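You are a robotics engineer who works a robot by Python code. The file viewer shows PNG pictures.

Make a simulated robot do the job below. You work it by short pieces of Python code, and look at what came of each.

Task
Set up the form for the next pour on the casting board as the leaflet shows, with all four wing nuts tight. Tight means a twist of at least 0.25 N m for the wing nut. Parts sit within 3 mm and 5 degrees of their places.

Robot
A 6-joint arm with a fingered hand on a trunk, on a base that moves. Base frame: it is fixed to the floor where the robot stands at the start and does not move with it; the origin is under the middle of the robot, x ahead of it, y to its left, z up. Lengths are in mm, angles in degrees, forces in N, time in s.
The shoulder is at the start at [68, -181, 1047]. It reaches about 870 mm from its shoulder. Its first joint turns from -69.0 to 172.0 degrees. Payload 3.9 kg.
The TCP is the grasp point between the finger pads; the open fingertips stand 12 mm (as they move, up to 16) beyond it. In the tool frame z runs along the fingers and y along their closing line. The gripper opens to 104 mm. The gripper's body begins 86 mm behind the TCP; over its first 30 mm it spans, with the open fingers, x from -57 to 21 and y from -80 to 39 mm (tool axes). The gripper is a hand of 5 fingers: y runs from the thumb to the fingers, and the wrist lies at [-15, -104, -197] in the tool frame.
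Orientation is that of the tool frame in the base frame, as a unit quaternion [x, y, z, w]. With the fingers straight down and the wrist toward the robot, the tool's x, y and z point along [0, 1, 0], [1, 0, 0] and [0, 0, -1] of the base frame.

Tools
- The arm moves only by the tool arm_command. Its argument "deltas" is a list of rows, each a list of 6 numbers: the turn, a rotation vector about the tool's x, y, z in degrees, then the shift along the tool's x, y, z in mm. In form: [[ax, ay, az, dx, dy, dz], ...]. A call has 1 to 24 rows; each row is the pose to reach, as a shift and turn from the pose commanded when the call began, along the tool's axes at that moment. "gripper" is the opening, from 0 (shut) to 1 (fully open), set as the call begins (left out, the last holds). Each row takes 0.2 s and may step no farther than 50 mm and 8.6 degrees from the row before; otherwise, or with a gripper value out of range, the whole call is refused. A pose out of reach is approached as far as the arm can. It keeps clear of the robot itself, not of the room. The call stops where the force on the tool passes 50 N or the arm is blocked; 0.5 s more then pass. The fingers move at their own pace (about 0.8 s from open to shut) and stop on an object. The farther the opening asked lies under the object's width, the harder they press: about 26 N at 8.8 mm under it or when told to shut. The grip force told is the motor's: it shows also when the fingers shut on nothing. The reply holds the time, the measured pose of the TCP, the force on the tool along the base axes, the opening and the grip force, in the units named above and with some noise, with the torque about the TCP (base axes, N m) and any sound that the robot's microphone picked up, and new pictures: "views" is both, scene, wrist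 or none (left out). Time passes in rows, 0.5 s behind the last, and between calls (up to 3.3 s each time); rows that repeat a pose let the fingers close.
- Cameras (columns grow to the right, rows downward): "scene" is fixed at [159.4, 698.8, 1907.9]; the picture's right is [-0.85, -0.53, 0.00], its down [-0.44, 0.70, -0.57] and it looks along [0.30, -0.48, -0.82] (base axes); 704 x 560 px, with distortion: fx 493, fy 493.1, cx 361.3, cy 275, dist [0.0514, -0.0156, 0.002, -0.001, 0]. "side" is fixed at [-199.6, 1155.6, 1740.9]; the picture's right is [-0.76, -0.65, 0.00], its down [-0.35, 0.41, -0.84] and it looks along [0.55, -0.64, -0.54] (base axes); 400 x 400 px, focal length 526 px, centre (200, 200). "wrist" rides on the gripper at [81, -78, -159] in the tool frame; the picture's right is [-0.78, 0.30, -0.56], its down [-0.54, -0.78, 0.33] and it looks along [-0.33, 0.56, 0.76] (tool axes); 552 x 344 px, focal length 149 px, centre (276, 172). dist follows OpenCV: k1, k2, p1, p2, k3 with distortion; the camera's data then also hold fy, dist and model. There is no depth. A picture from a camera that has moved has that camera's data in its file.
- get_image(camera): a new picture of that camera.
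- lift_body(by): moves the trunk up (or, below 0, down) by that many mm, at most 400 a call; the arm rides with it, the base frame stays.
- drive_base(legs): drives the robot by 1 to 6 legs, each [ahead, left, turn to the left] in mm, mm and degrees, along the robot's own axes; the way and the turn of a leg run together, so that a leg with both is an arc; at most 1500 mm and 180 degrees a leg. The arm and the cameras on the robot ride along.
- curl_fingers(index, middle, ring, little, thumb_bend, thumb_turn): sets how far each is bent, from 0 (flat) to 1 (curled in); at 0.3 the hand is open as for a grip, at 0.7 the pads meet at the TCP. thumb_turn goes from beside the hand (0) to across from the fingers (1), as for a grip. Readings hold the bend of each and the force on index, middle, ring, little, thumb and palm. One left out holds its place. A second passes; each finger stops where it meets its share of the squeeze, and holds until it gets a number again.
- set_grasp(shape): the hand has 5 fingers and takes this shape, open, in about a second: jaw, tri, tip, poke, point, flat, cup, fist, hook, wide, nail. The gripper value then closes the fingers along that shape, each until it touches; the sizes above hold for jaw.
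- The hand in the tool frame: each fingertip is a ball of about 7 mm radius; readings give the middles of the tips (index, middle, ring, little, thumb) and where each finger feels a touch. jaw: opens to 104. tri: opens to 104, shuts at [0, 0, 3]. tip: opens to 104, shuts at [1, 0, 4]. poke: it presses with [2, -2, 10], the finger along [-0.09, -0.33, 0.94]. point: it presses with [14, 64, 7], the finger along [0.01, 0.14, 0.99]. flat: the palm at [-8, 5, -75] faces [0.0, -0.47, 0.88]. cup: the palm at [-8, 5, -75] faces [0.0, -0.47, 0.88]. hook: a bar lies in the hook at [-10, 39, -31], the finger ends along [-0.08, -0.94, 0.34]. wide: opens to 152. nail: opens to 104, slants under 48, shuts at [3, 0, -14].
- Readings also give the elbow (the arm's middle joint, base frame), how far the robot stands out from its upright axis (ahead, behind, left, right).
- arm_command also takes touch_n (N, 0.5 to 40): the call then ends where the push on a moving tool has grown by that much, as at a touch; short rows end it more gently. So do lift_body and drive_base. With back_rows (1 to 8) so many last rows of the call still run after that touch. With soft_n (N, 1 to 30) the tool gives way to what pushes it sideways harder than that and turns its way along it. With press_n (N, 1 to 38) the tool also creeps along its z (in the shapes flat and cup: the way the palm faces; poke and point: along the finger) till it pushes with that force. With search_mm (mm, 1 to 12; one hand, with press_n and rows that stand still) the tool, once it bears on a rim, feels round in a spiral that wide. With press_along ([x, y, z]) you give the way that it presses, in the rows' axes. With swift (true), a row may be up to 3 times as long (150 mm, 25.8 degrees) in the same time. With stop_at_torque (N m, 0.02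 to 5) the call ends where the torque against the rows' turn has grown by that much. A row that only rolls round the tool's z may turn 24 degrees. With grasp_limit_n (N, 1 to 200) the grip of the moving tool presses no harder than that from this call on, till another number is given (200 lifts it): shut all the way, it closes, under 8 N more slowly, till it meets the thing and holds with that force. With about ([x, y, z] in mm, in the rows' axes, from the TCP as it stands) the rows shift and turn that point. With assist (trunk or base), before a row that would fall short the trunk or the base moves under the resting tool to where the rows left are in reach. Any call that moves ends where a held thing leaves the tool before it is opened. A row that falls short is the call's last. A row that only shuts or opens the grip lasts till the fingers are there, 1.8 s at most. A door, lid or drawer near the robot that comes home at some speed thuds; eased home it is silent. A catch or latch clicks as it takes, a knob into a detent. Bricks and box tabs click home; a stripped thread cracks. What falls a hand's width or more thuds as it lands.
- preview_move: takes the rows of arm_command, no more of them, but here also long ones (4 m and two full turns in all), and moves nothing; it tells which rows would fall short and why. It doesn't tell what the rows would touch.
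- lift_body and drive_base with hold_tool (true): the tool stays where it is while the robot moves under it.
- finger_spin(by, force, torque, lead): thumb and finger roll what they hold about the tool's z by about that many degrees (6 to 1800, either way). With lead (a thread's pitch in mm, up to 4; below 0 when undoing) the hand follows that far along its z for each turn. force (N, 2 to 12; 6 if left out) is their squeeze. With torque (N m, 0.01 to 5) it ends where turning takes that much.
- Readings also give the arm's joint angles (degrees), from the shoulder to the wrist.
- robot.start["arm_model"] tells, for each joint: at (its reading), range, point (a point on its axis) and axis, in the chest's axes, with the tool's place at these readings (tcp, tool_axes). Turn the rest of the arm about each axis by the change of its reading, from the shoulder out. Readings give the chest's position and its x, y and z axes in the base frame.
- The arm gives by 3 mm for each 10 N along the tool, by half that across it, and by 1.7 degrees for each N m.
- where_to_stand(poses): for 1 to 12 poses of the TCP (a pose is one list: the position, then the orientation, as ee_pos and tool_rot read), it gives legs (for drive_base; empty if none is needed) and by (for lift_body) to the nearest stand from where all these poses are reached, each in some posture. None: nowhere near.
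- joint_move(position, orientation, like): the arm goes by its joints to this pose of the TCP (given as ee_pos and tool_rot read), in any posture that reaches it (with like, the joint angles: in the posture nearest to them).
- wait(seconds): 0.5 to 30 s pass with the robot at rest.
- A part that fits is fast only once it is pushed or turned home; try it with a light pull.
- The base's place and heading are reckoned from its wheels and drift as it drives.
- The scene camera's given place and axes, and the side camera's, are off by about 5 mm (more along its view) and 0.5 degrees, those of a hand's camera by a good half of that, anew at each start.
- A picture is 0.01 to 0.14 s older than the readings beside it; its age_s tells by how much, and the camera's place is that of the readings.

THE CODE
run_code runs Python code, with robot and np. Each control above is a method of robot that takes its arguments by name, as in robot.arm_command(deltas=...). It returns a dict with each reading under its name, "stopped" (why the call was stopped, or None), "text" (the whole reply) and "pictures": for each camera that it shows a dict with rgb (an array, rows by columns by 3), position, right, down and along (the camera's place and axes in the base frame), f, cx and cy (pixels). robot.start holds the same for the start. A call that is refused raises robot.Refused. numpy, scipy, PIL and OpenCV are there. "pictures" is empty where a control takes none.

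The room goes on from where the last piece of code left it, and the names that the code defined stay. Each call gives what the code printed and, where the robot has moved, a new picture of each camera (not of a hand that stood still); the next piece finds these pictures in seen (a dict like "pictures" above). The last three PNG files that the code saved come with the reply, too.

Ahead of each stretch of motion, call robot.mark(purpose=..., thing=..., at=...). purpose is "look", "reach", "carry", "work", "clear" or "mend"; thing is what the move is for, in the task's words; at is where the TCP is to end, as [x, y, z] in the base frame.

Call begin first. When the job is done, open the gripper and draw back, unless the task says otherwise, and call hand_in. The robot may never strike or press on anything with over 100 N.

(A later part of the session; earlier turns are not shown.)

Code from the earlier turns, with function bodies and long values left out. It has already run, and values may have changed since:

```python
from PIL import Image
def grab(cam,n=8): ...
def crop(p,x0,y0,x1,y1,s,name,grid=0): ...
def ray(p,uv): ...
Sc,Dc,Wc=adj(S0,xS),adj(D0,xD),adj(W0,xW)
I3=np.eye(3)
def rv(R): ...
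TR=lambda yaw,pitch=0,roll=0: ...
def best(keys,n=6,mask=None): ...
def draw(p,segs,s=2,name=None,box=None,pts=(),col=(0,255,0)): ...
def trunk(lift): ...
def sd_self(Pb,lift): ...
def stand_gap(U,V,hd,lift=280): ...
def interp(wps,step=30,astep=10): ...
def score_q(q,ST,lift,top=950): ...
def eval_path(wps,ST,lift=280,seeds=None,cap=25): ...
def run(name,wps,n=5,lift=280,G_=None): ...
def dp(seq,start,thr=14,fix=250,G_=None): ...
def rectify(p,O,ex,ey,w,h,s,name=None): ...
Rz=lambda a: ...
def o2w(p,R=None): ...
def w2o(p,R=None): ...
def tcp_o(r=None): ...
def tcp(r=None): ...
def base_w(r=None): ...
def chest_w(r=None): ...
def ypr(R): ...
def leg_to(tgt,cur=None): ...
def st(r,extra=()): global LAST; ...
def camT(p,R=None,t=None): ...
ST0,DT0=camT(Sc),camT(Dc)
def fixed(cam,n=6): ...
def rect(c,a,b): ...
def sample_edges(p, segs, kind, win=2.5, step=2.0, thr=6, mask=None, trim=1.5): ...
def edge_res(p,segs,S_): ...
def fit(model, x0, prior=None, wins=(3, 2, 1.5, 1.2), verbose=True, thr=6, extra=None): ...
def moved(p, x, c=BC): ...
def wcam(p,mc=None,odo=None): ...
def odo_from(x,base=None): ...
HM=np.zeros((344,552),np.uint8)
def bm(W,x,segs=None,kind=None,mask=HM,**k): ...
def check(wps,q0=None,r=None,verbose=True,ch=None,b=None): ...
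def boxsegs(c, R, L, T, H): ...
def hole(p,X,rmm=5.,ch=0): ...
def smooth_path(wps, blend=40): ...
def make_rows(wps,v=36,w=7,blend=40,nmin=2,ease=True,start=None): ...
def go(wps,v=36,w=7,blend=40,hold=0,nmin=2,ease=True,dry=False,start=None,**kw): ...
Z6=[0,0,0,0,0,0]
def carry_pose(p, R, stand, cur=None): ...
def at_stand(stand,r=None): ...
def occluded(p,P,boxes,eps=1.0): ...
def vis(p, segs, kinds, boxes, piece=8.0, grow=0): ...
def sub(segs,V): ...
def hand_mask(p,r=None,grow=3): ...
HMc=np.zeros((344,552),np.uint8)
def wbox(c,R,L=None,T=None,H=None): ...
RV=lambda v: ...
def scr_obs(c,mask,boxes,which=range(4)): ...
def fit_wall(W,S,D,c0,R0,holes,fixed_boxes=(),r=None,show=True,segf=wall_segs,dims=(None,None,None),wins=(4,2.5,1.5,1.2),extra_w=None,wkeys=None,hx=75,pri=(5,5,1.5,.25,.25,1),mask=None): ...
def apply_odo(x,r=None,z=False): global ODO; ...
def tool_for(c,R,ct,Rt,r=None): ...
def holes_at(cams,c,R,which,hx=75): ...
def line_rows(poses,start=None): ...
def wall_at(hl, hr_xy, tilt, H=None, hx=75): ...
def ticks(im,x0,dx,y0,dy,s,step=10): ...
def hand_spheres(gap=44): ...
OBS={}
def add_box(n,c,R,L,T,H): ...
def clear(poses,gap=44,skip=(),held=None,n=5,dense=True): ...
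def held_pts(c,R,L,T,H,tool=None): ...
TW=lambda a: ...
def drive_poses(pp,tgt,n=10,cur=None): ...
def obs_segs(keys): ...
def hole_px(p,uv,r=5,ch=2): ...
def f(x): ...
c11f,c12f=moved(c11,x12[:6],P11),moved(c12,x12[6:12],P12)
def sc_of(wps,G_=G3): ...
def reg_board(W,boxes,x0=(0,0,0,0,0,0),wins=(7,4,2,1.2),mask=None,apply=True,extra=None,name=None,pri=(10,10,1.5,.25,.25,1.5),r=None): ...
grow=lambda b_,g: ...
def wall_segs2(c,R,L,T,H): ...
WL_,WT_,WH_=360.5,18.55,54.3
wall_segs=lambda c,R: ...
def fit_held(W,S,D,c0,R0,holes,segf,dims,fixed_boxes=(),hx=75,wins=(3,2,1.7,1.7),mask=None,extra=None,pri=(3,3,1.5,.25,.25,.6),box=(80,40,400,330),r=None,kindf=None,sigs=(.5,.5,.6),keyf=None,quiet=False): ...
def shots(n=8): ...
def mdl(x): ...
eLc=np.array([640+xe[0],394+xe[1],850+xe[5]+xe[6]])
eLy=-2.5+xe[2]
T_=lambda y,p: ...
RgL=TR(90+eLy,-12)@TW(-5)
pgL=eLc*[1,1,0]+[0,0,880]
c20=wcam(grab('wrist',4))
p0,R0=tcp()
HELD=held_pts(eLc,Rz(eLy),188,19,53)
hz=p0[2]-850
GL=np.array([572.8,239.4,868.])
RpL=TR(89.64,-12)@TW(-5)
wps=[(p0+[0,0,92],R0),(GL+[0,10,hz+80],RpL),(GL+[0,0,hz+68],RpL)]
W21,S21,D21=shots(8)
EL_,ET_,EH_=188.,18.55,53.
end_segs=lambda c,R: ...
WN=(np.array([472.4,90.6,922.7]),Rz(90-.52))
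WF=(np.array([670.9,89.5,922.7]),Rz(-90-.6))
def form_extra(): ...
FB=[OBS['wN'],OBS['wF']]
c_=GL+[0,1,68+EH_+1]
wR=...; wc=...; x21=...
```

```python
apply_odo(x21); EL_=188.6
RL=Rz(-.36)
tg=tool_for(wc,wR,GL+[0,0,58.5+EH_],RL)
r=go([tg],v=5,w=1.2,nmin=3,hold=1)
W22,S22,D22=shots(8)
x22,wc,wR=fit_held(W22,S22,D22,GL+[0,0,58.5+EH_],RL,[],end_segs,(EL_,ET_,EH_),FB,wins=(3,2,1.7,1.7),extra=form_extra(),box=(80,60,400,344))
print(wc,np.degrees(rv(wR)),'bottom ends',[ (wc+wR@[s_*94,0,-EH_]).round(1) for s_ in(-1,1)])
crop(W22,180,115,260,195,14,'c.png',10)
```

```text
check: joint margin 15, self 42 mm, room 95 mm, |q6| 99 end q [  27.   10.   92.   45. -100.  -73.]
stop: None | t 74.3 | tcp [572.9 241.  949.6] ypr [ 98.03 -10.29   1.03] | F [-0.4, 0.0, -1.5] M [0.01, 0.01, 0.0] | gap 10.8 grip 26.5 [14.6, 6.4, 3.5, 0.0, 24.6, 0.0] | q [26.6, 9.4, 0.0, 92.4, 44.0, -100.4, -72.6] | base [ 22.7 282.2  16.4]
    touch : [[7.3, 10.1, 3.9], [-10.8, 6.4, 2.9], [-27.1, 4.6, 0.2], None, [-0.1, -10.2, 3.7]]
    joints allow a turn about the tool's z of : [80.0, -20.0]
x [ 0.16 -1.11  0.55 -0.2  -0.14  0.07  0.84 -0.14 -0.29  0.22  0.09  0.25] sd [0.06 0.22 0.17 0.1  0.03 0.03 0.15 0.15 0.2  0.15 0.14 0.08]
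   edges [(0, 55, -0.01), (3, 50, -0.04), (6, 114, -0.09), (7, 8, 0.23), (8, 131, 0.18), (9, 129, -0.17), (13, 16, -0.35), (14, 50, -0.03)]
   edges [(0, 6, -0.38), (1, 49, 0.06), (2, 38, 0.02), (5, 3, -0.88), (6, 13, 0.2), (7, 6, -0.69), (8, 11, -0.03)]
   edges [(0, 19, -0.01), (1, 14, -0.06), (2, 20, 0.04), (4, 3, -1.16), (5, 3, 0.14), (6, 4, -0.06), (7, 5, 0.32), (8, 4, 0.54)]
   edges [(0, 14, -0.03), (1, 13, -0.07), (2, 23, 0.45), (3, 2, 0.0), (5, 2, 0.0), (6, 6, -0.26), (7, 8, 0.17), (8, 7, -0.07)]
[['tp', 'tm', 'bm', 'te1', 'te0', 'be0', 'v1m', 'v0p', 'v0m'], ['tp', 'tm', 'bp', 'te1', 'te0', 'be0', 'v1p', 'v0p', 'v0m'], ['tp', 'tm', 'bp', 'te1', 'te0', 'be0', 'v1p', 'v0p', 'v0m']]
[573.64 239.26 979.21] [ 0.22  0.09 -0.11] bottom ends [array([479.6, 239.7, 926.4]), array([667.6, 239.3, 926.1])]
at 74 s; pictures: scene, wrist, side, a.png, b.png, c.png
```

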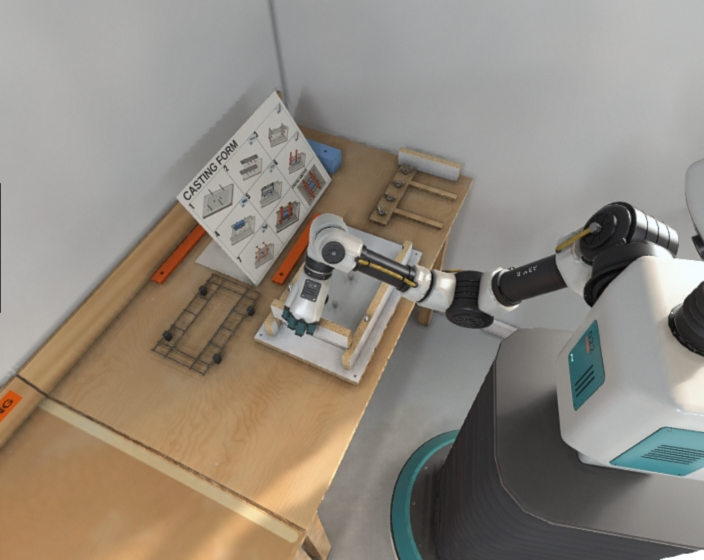

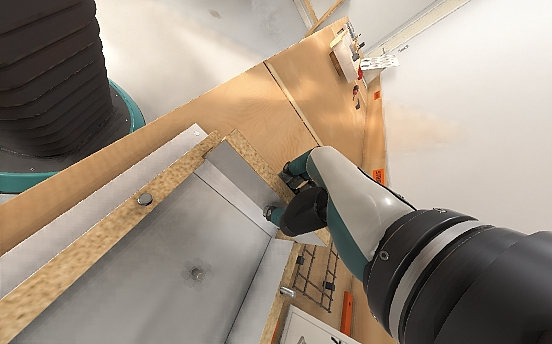

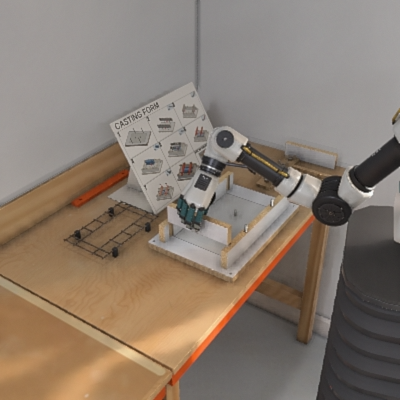

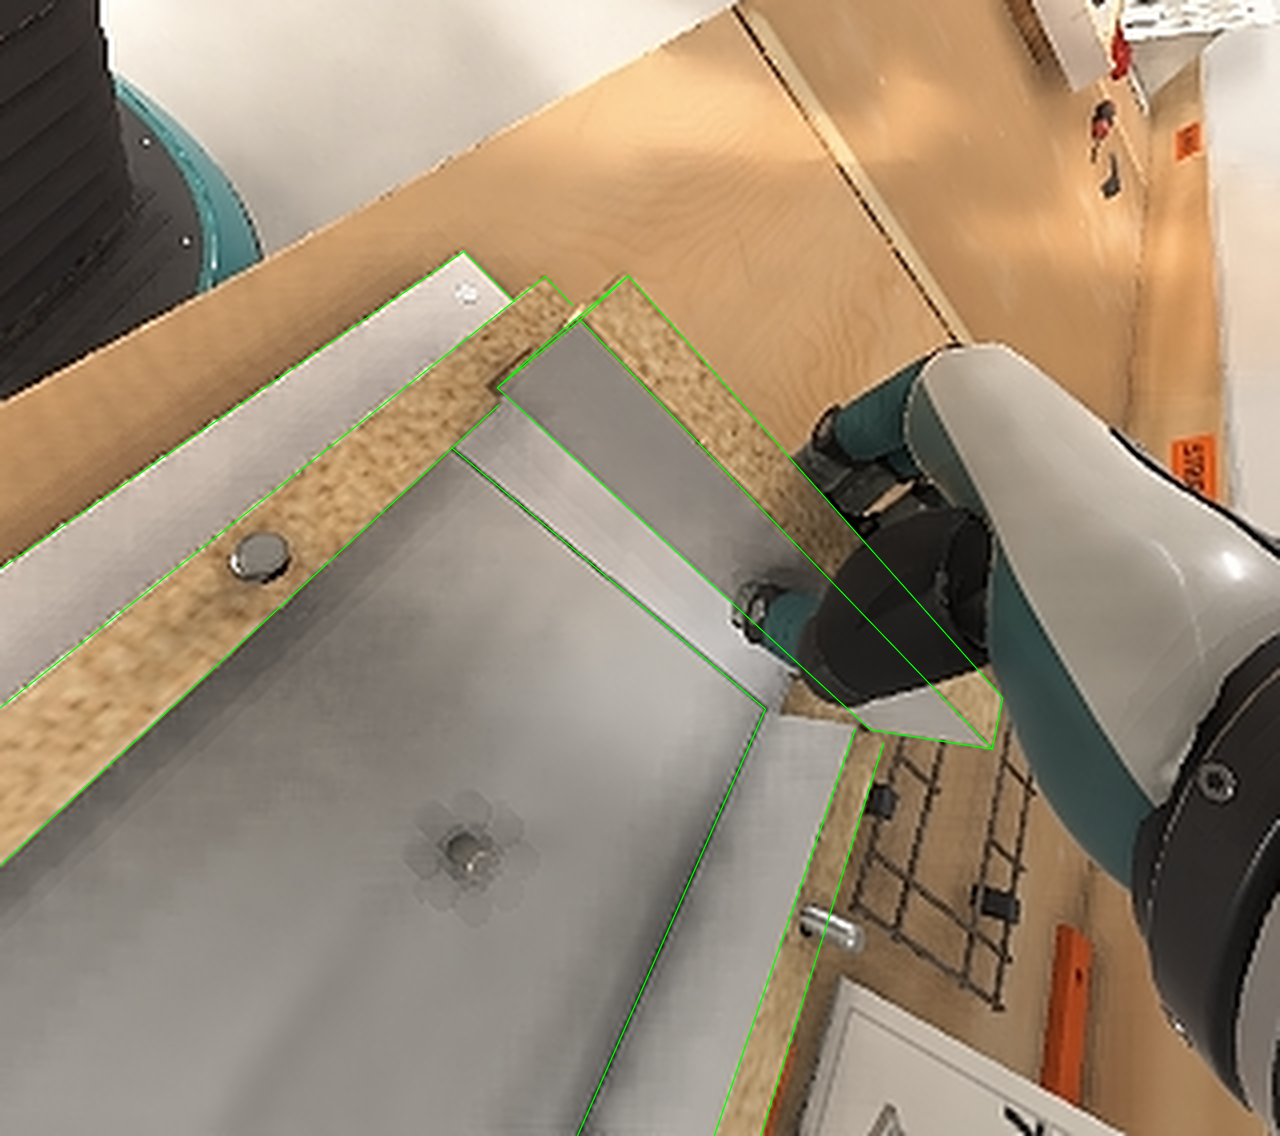

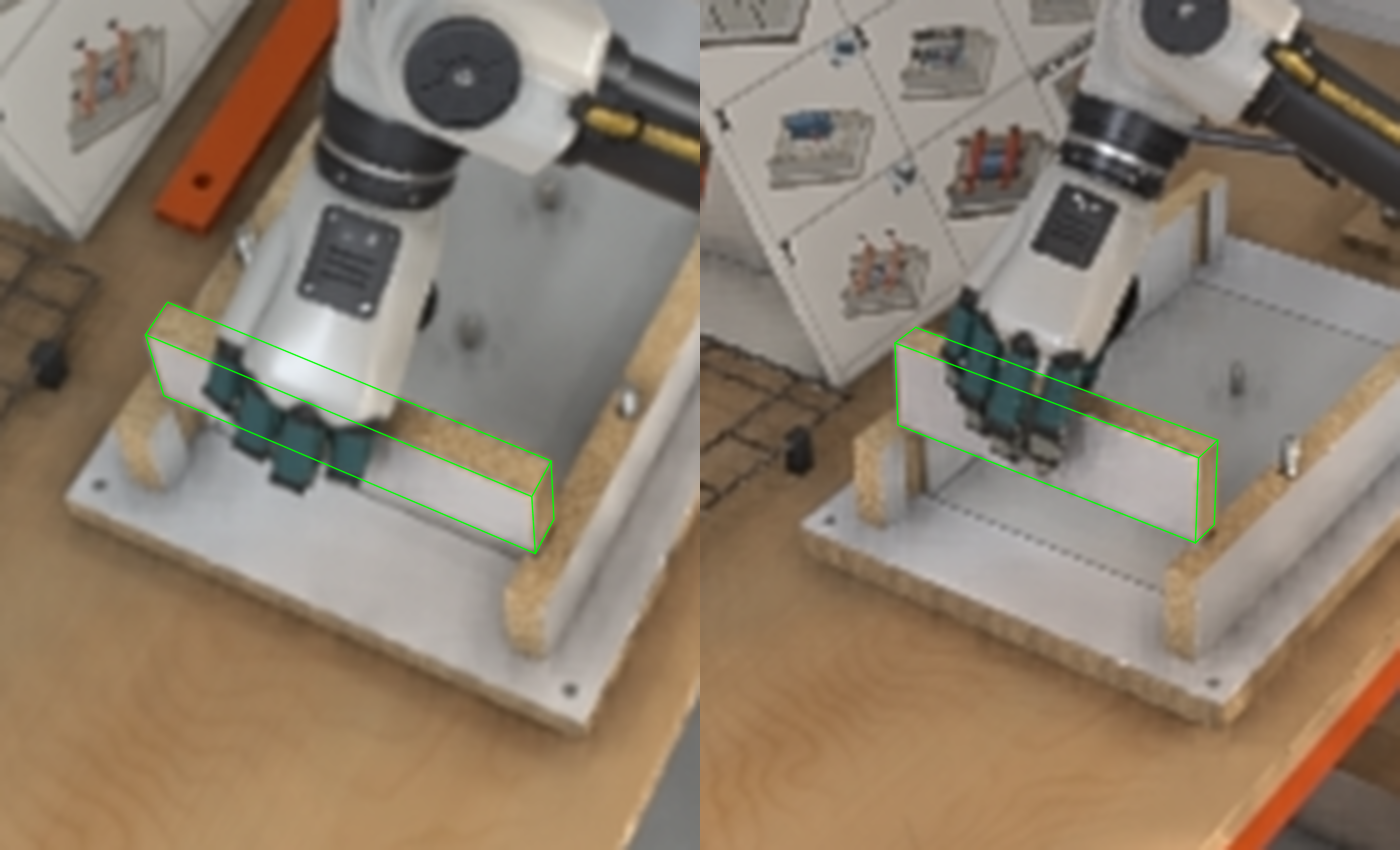

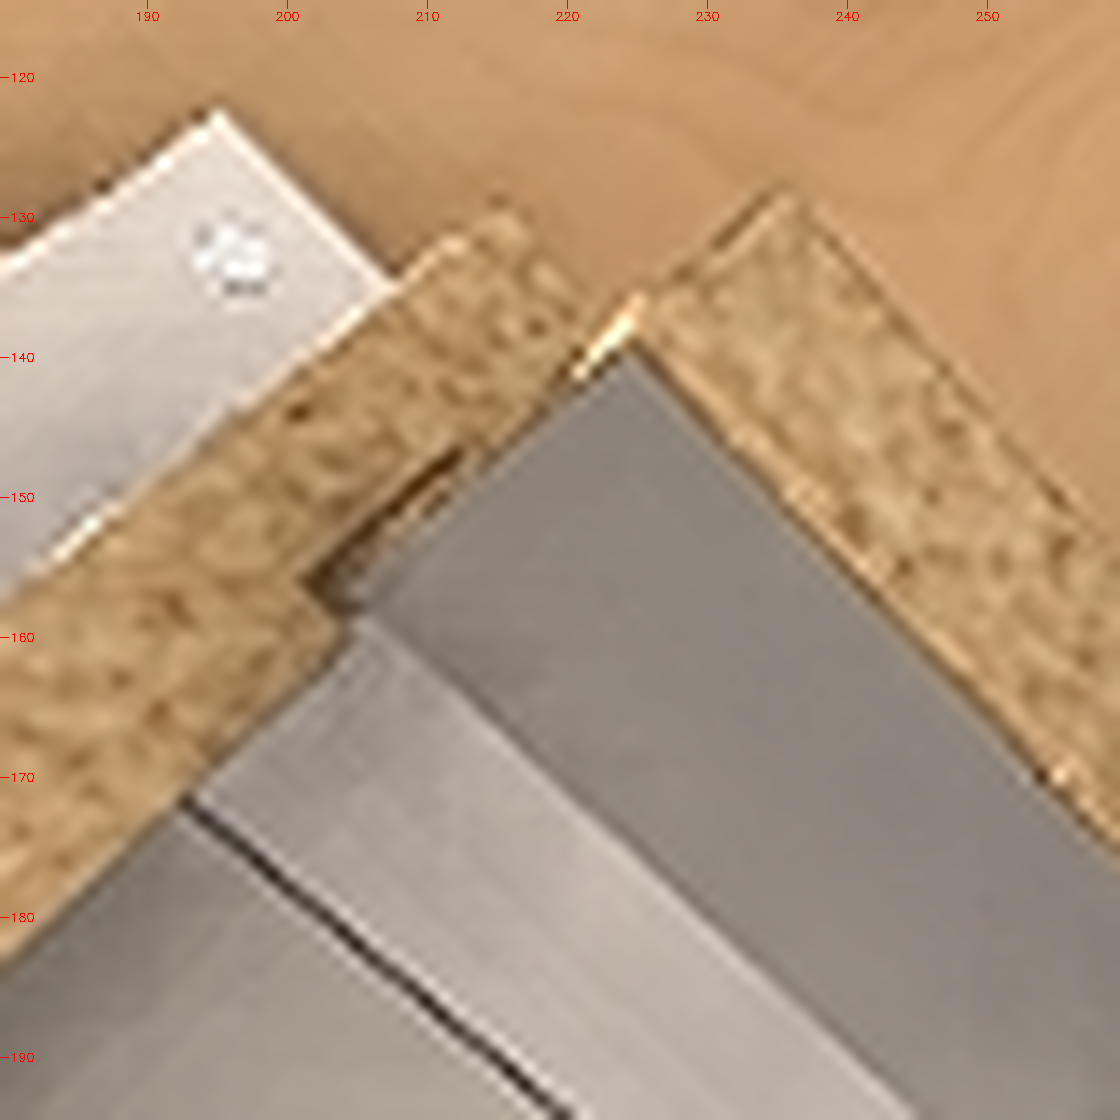

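```python
poses=[tool_for(wc,wR,GL*[1,1,0]+[.1,0,z+EH_],RL) for z in (925.3,923.8,922.3,920.5,918,915)]
r=st(robot.arm_command(deltas=line_rows(poses),touch_n=5))
W23,S23,D23=shots(5)
x23,wc,wR=fit_held(W23,S23,D23,GL*[1,1,0]+[0,0,915+EH_],RL,[],end_segs,(EL_,ET_,EH_),FB,wins=(5,3,1.7,1.7),extra=form_extra(),box=(80,60,400,344),quiet=True)
print(wc,np.degrees(rv(wR)),'bottom ends',[ (wc+wR@[s_*94,0,-EH_]).round(1) for s_ in(-1,1)])
```

```text
stop: None | t 75.9 | tcp [571.8 241.7 940. ] ypr [ 98.14 -10.17   1.02] | F [1.3, 2.1, -0.5] M [0.0, 0.07, -0.23] | gap 10.2 grip 26.2 [19.3, 5.3, 3.5, 0.0, 26.2, 0.0] | q [26.0, 9.2, 0.0, 91.2, 43.7, -99.0, -73.5] | base [ 22.7 282.2  16.4]
    touch : [[10.3, 10.1, 3.7], [-11.3, 6.6, 2.9], [-26.5, 5.2, 0.2], None, [1.5, -10.3, 2.4]]
    joints allow a turn about the tool's z of : [80.0, -30.0]
[576.09 239.04 968.38] [-0.53  4.9   0.47] bottom ends [array([477.9, 237.8, 923.6]), array([665.2, 239.3, 907.5])]
at 76 s; pictures: scene, wrist, side, a.png, b.png
```

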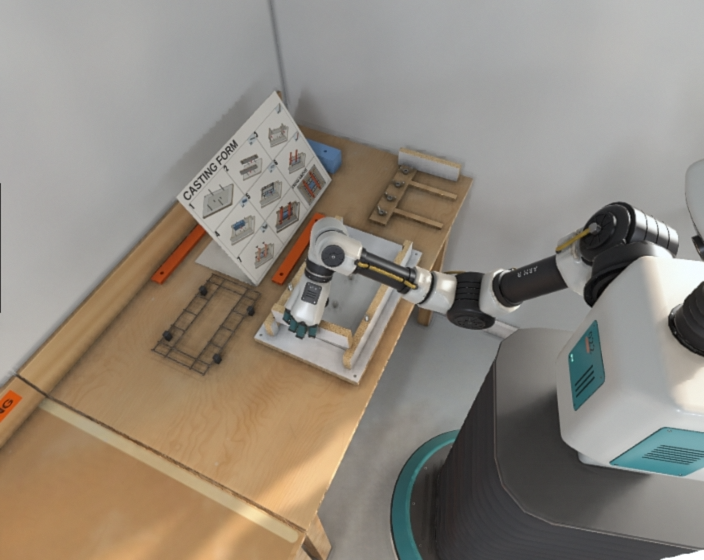

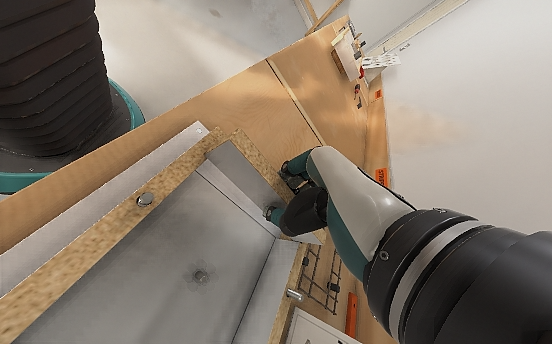

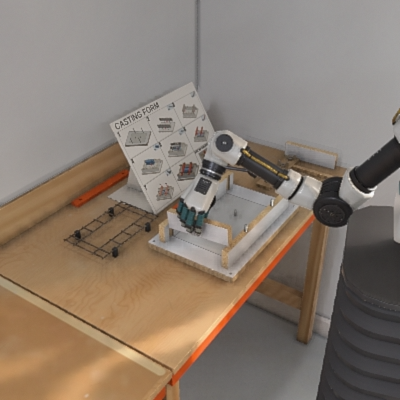

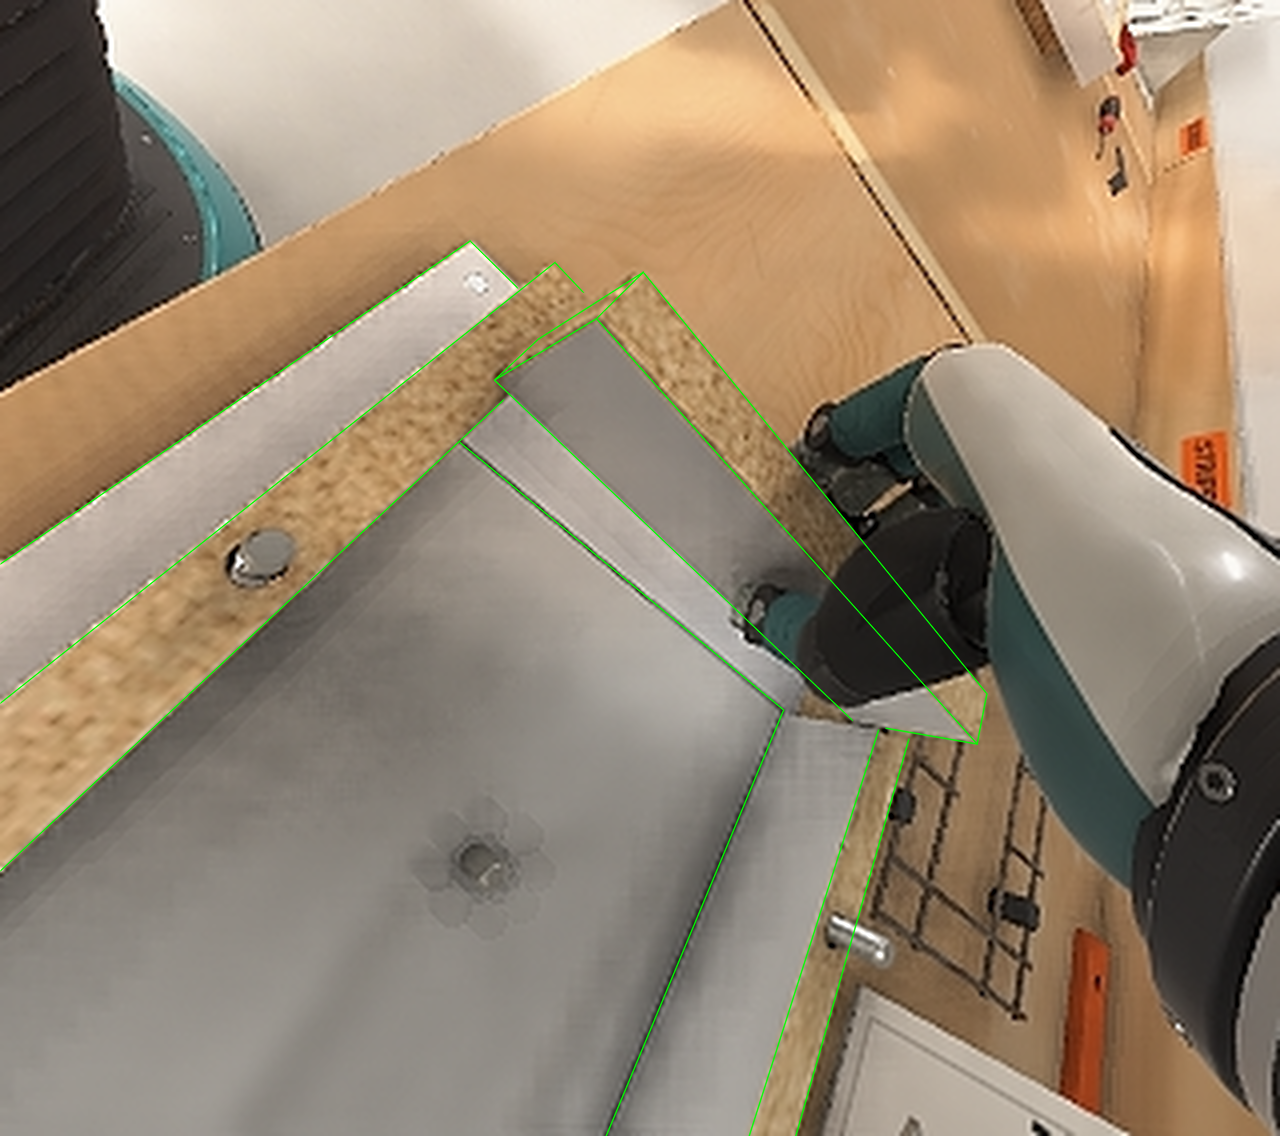

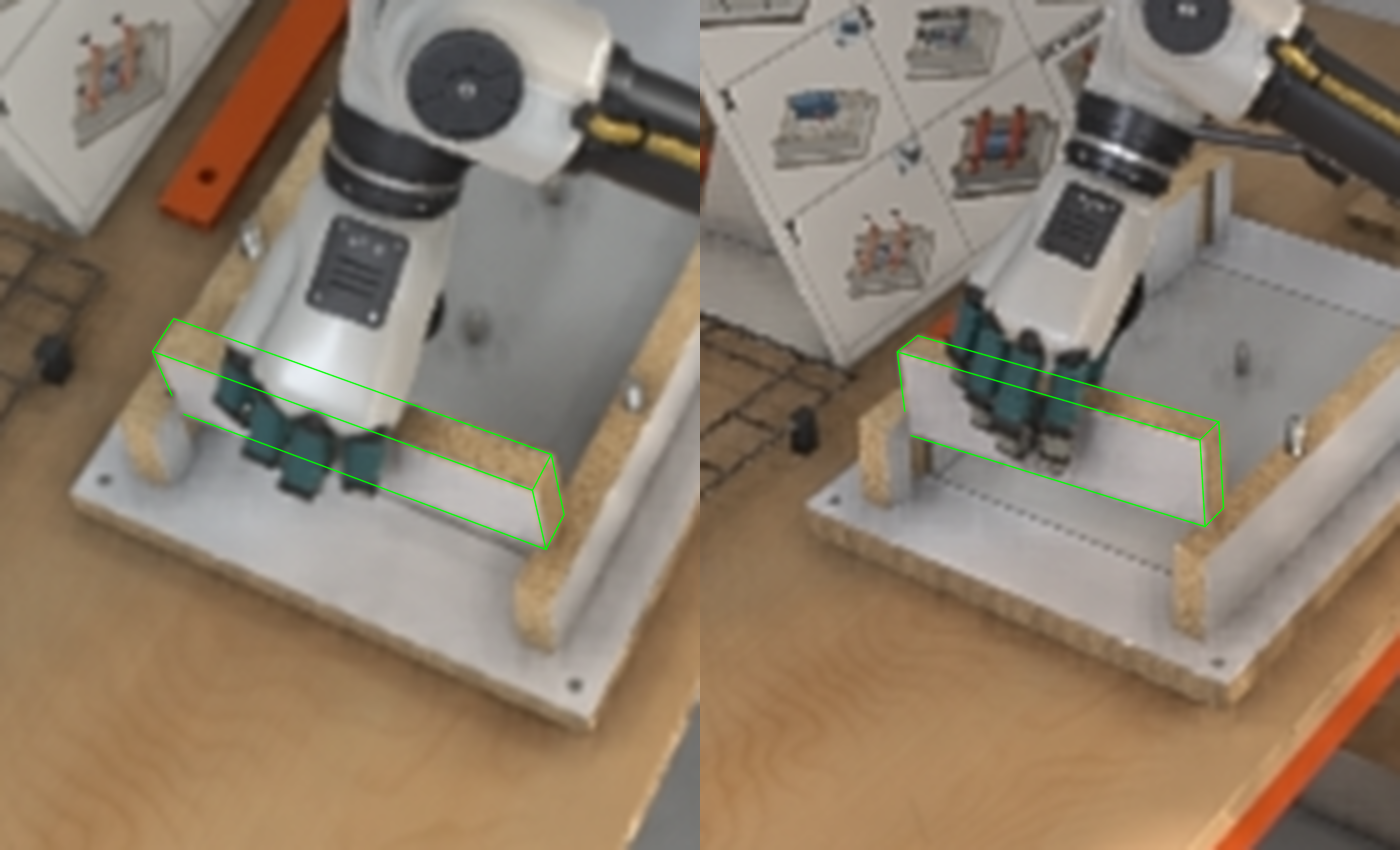

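```python
def end_at(near,far_v,tilt,roll=0):
    yaw=np.degrees(np.arctan2(far_v-near[1],188)); R=Rz(yaw)@RV([0,tilt,0])@RV([roll,0,0])
    return np.array(near)+R@[94,0,EH_],R
robot.mark(purpose='mend',thing='left end wall, its near end into the groove',at=w2o(GL+[0,0,hz]).tolist())
seq=[(478.5,238.6,923.4,3.9),(478.9,239.5,923.0,3.0),(479.1,240.4,922.5,2.2),(479.1,241.3,921.8,1.6),(479.1,242.0,921,1.1),(479.1,241.6,919.5,.6),(479.1,241.2,917.5,.2)]
poses=[tool_for(wc,wR,*end_at([u,v,z],239.0,tl)) for u,v,z,tl in seq]
r=st(robot.arm_command(deltas=line_rows(poses),touch_n=6))
W23,S23,D23=shots(5)
c_,R_=end_at([479,240,918.5],239,.7)
x23,wc,wR=fit_held(W23,S23,D23,c_,R_,[],end_segs,(EL_,ET_,EH_),FB,wins=(5,3,1.7,1.7),extra=form_extra(),box=(80,60,400,344),quiet=True)
print(wc,np.degrees(rv(wR)),'bottom ends',[ (wc+wR@[s_*94,0,-EH_]).round(1) for s_ in(-1,1)])
```

```text
stop: None | t 77.8 | tcp [571.5 242.7 941.4] ypr [ 96.97 -14.81   1.03] | F [-1.2, -1.0, -1.3] M [-0.02, 0.03, 0.04] | gap 11.3 grip 25.5 [15.4, 6.9, 3.8, 0.1, 25.9, 0.0] | q [22.9, 8.8, 0.0, 95.7, 41.8, -95.7, -74.4] | base [ 22.7 282.2  16.4]
    touch : [[0.9, 9.0, 3.1], [-10.6, 8.4, 3.4], [-27.1, 4.9, -0.3], None, [-2.2, -11.2, 2.8]]
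    joints allow a turn about the tool's z of : [70.0, -30.0]
[574.91 239.45 970.25] [ 0.51 -0.98 -0.25] bottom ends [array([481.8, 240.3, 915.7]), array([669.8, 239.5, 918.9])]
at 78 s; pictures: scene, wrist, side, a.png, b.png
```

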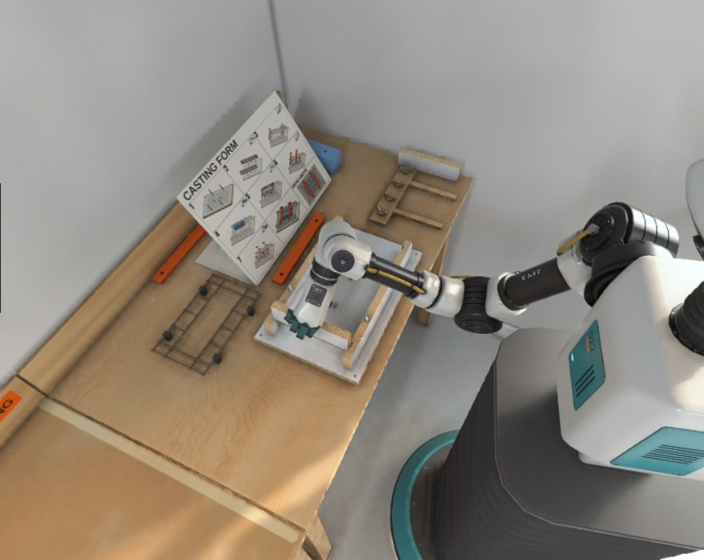

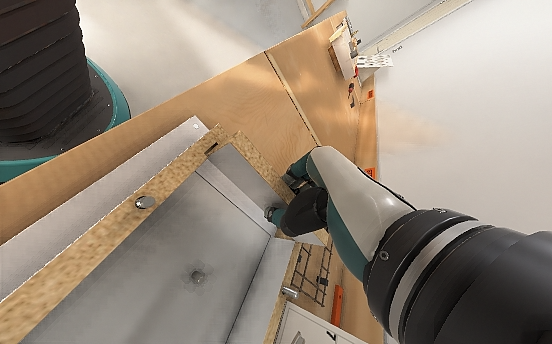

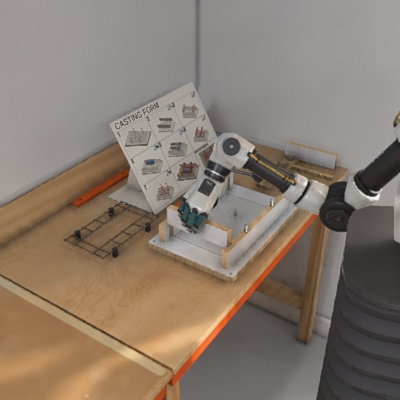

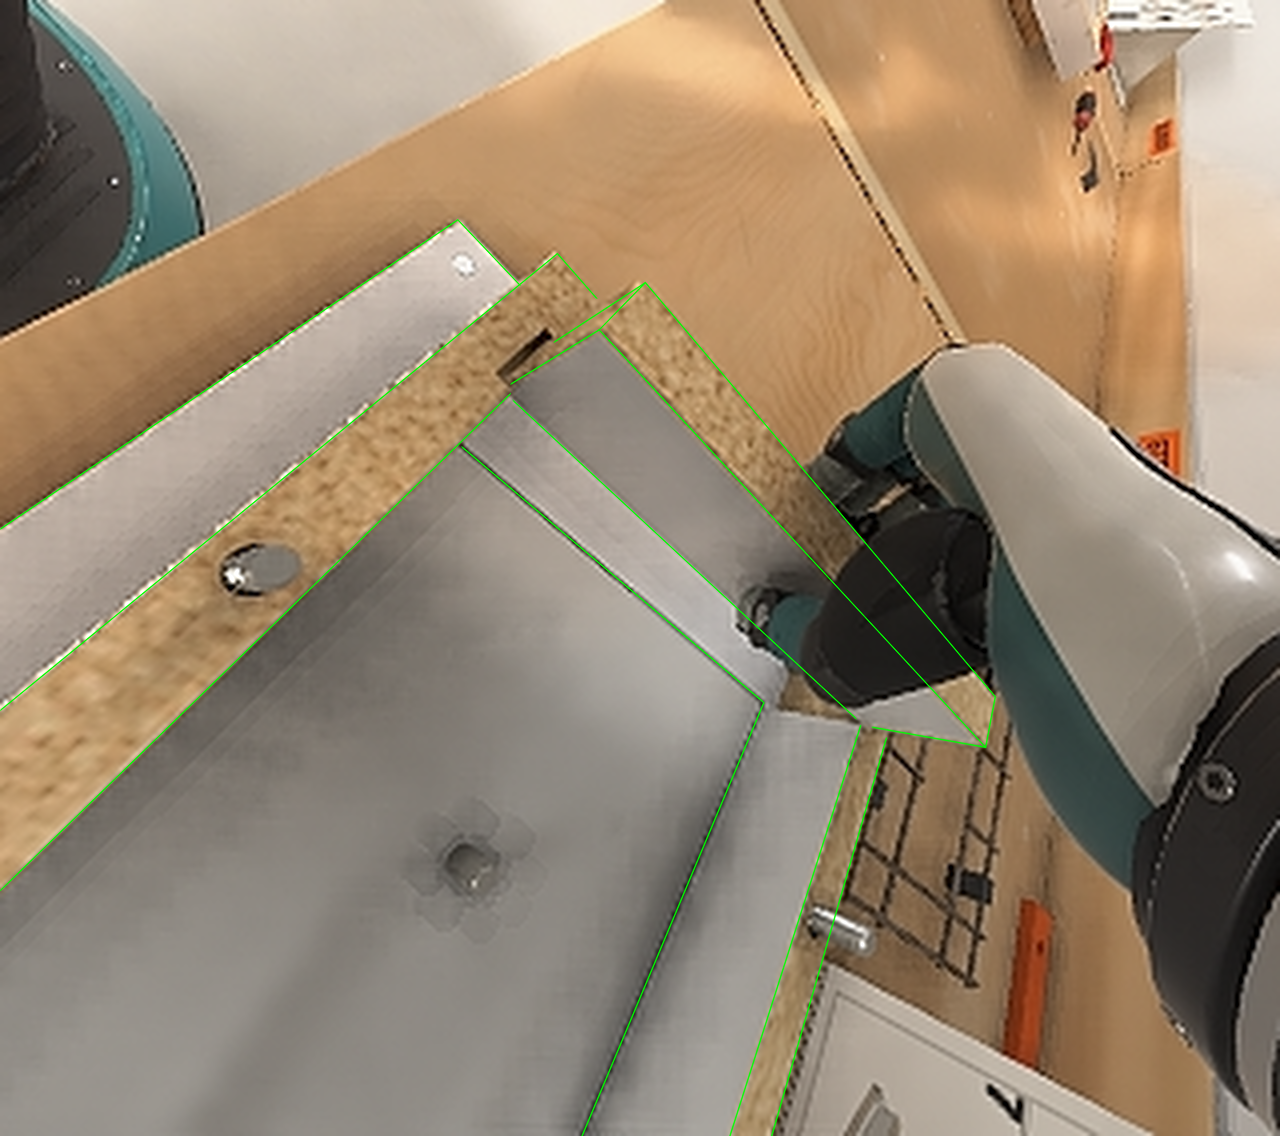

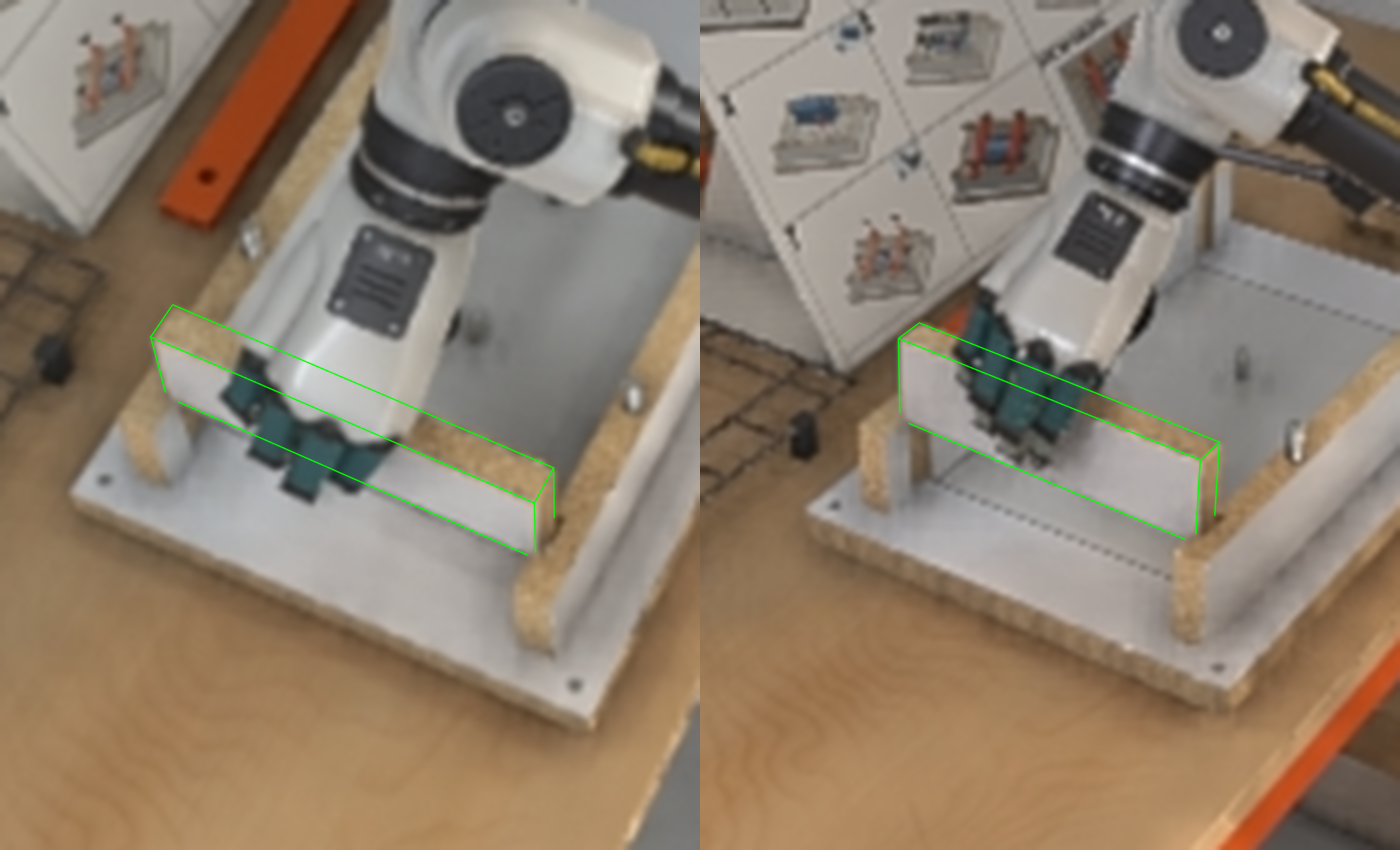

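```python
robot.mark(purpose='carry',thing='left end wall, down the grooves',at=w2o(GL+[0,0,hz]).tolist())
poses=[tool_for(wc,wR,GL*[1,1,0]+[du,0,z+EH_],RV([0,tl,0])@RL) for du,tl,z in ((1.5,-.4,913),(.8,0,906),(.6,0,896),(.6,0,886),(.6,0,877),(.6,0,872),(.6,0,869.5),(.6,0,867.5),(.6,0,865.5),(.6,0,864))]
r=st(robot.arm_command(deltas=line_rows(poses),touch_n=7))
W23,S23,D23=shots(5)
x23,wc,wR=fit_held(W23,S23,D23,GL+[0,0,EH_],RL,[],end_segs,(EL_,ET_,EH_),FB,wins=(5,3,1.7,1.7),extra=form_extra(),box=(80,60,400,344),quiet=True)
print(x23[:6],wc,np.degrees(rv(wR)),'bottom ends',[ (wc+wR@[s_*94,0,-EH_]).round(1) for s_ in(-1,1)])
```

```text
stop: stopped in row 10: the force on the tool changed by as much as was asked; the commanded pose now lies on the row's line, as far along as the tool got | t 81.1 | tcp [571.5 243.5 892.5] ypr [ 97.26 -14.14   1.68] | F [-1.1, -0.5, 1.4] M [0.04, 0.03, -0.04] | gap 10.8 grip 25.7 [14.6, 6.1, 2.8, 0.1, 24.3, 0.0] | q [21.5, 7.6, 0.0, 89.1, 40.0, -90.3, -79.3] | base [ 22.7 282.2  16.4]
    touch : [[5.1, 9.0, 3.8], [-10.0, 7.3, 4.0], [-27.4, 4.7, 0.3], None, [0.3, -10.5, 2.9]]
    joints allow a turn about the tool's z of : [60.0, -60.0]
    stopped in row 10 : the force on the tool changed by as much as was asked; the commanded pose now lies on the row's line, as far along as the tool got
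[ 0.56 -2.81  0.66 -0.05  0.46 -0.11] [572.48 239.21 921.04] [-1.01  0.58 -0.5 ] bottom ends [array([478. , 239.1, 869. ]), array([665.9, 237.4, 867.1])]
at 81 s; pictures: scene, wrist, side, a.png, b.png
```

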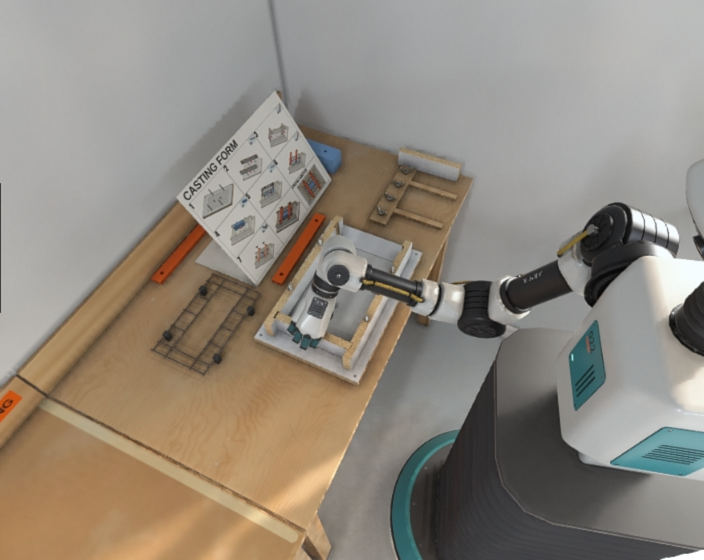

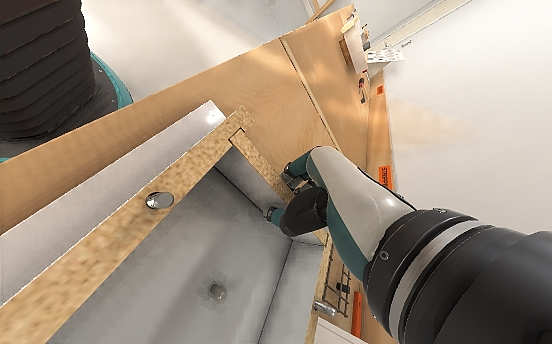

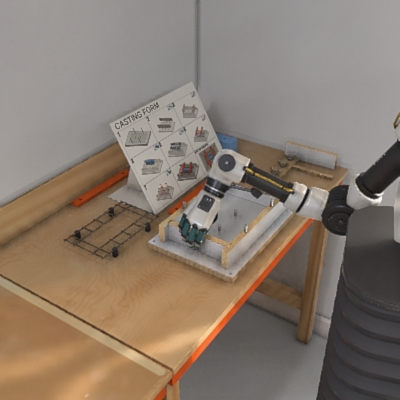

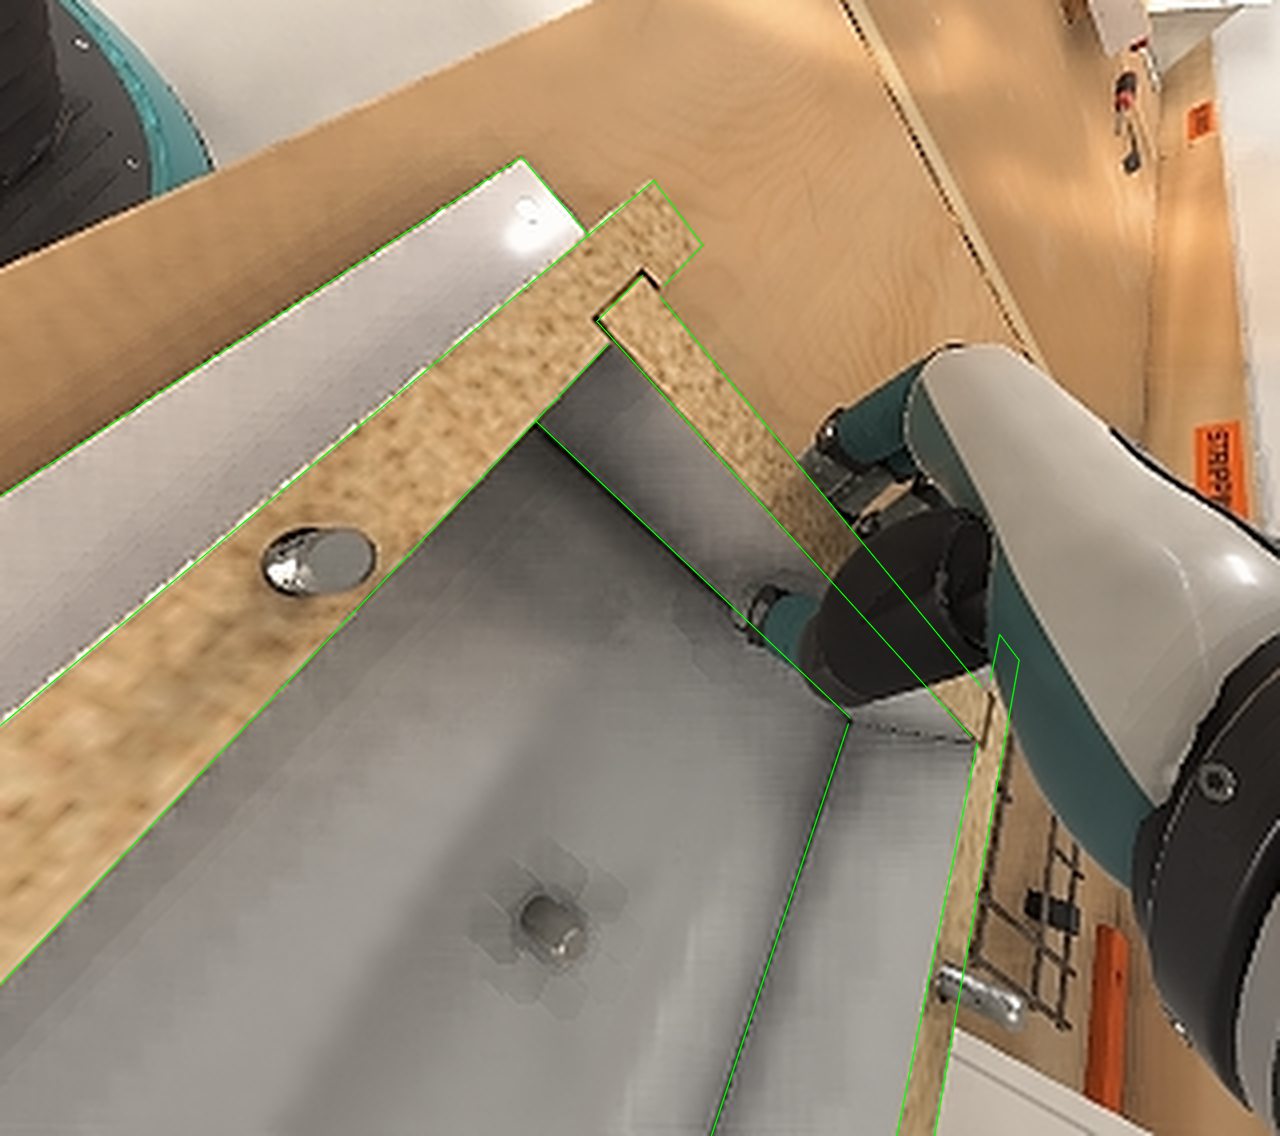

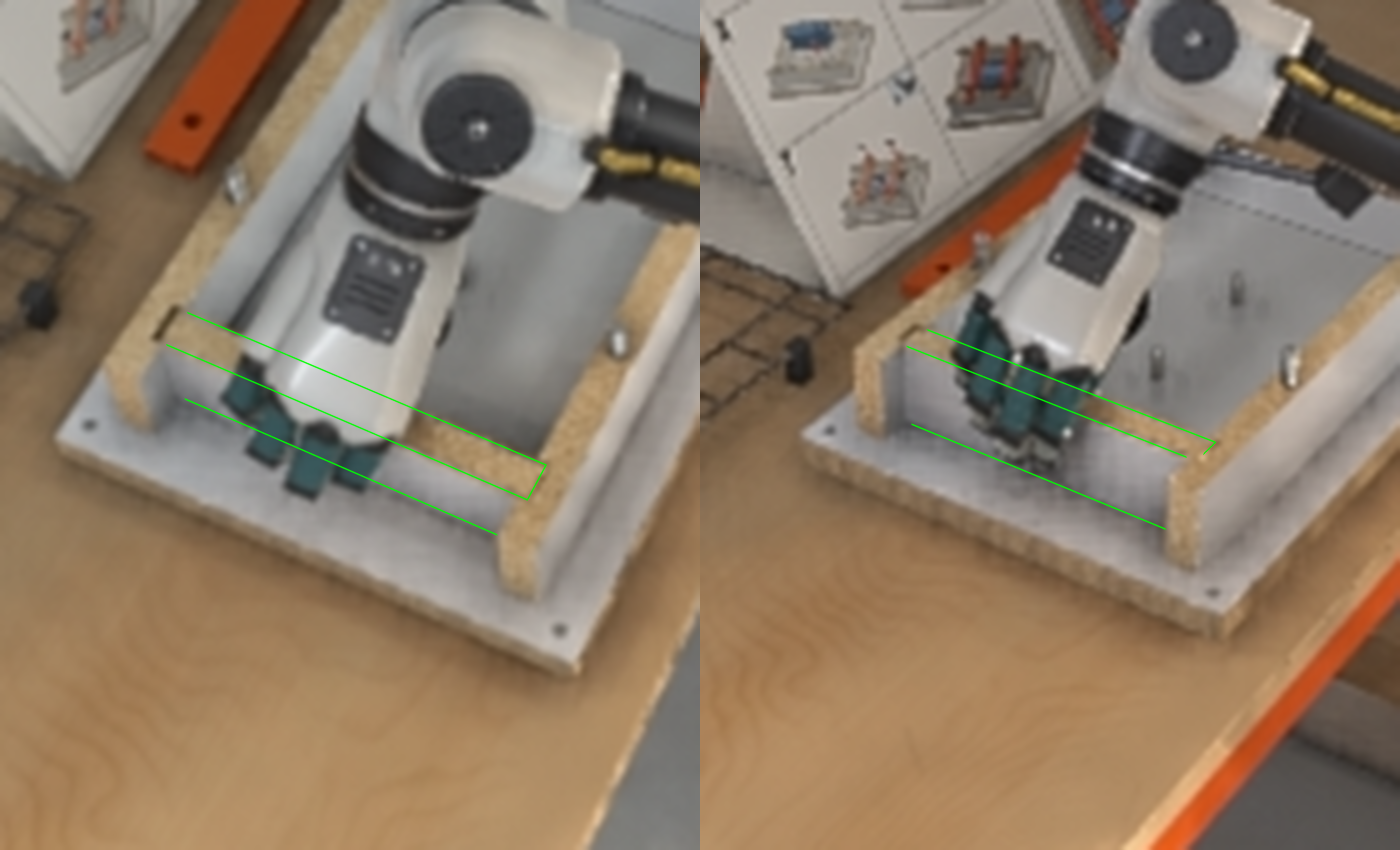

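```python
apply_odo(x23)
add_box('eL',GL+[0,0,53.5],RL,188,18.5,53.5)
def plane_of(p,uv1,uv2): n=np.cross(ray(p,uv1),ray(p,uv2)); return n/np.linalg.norm(n),p['position']
# the room's corner line, as a vertical line seen from several cameras
def fit_corner(x):
    sg=[(np.array([x[0],x[1],z0]),np.array([x[0],x[1],z1])) for z0,z1 in((870,1150),(1050,1500))]
    return [dict(cam=c12f,segs=sg[:1],kind='line',thr=1),dict(cam=ST0,segs=sg[1:],kind='line',thr=1),dict(cam=DT0,segs=sg[1:],kind='line',thr=1),dict(cam=camT(Wc),segs=sg[1:],kind='line',thr=1)]
xc=fit(fit_corner,[1075,-480],wins=(9,6,3,2),prior=[50,50])
M=fit_corner(xc); Image.fromarray(np.hstack([draw(c12f,M[0]['segs'],4,None,(80,0,200,180)),draw(ST0,M[1]['segs'],4,None,(220,0,340,180)),draw(camT(Wc),M[3]['segs'],4,None,(240,0,360,180))])).save('a.png')
def mdl(x):
    b_=boxsegs([538.5+x[0],-421.7+x[1],903],Rz(1.6+x[2]),EL_,ET_,53)
    return [dict(cam=S23,segs=[b_[k] for k in('tm','tp','v1p','v0p')]+sub([b_['bp']],[(0,0,.6)]),kind=['chroma','chroma','blue','blue','blue']),
            dict(cam=D23,segs=[b_[k] for k in('tm','tp','v1p','v0p')],kind=['chroma','chroma','blue','blue']),
            dict(cam=c11f,segs=[b_[k] for k in('tm','tp','v1p','te1')],kind='chroma',mask=HM|HMc)]
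xe=fit(mdl,[0,0,0],prior=[5,5,3],wins=(3,2,1.5)); eRc=np.array([538.5+xe[0],-421.7+xe[1],903]); eRy=1.6+xe[2]; print(eRc,eRy)
M=mdl(xe); Image.fromarray(np.hstack([draw(m['cam'],m['segs'],6,None,b_) for m,b_ in zip(M,((385,130,475,200),(270,120,350,190),(215,130,295,200)))])).save('b.png')
```

```text
x [1064.07 -486.96] sd [0.51 0.42]
   edges [(0, 59, 0.02)]
   edges [(0, 25, -0.29)]
   edges [(0, 34, 0.04)]
   edges [(0, 33, -0.22)]
x [-0.45  1.14 -0.3 ] sd [0.32 0.19 0.2 ]
   edges [(0, 30, -0.06), (1, 31, -0.2), (2, 6, -0.04), (3, 6, -0.03), (4, 18, 0.35)]
   edges [(0, 25, 0.38), (1, 25, -0.33), (2, 6, -0.45), (3, 6, -0.01)]
   edges [(0, 23, 0.1), (1, 23, -0.02), (2, 5, 0.04), (3, 3, 0.42)]
[ 538.05 -420.56  903.  ] 1.2999490808214882
at 81 s; pictures: a.png, b.png
```

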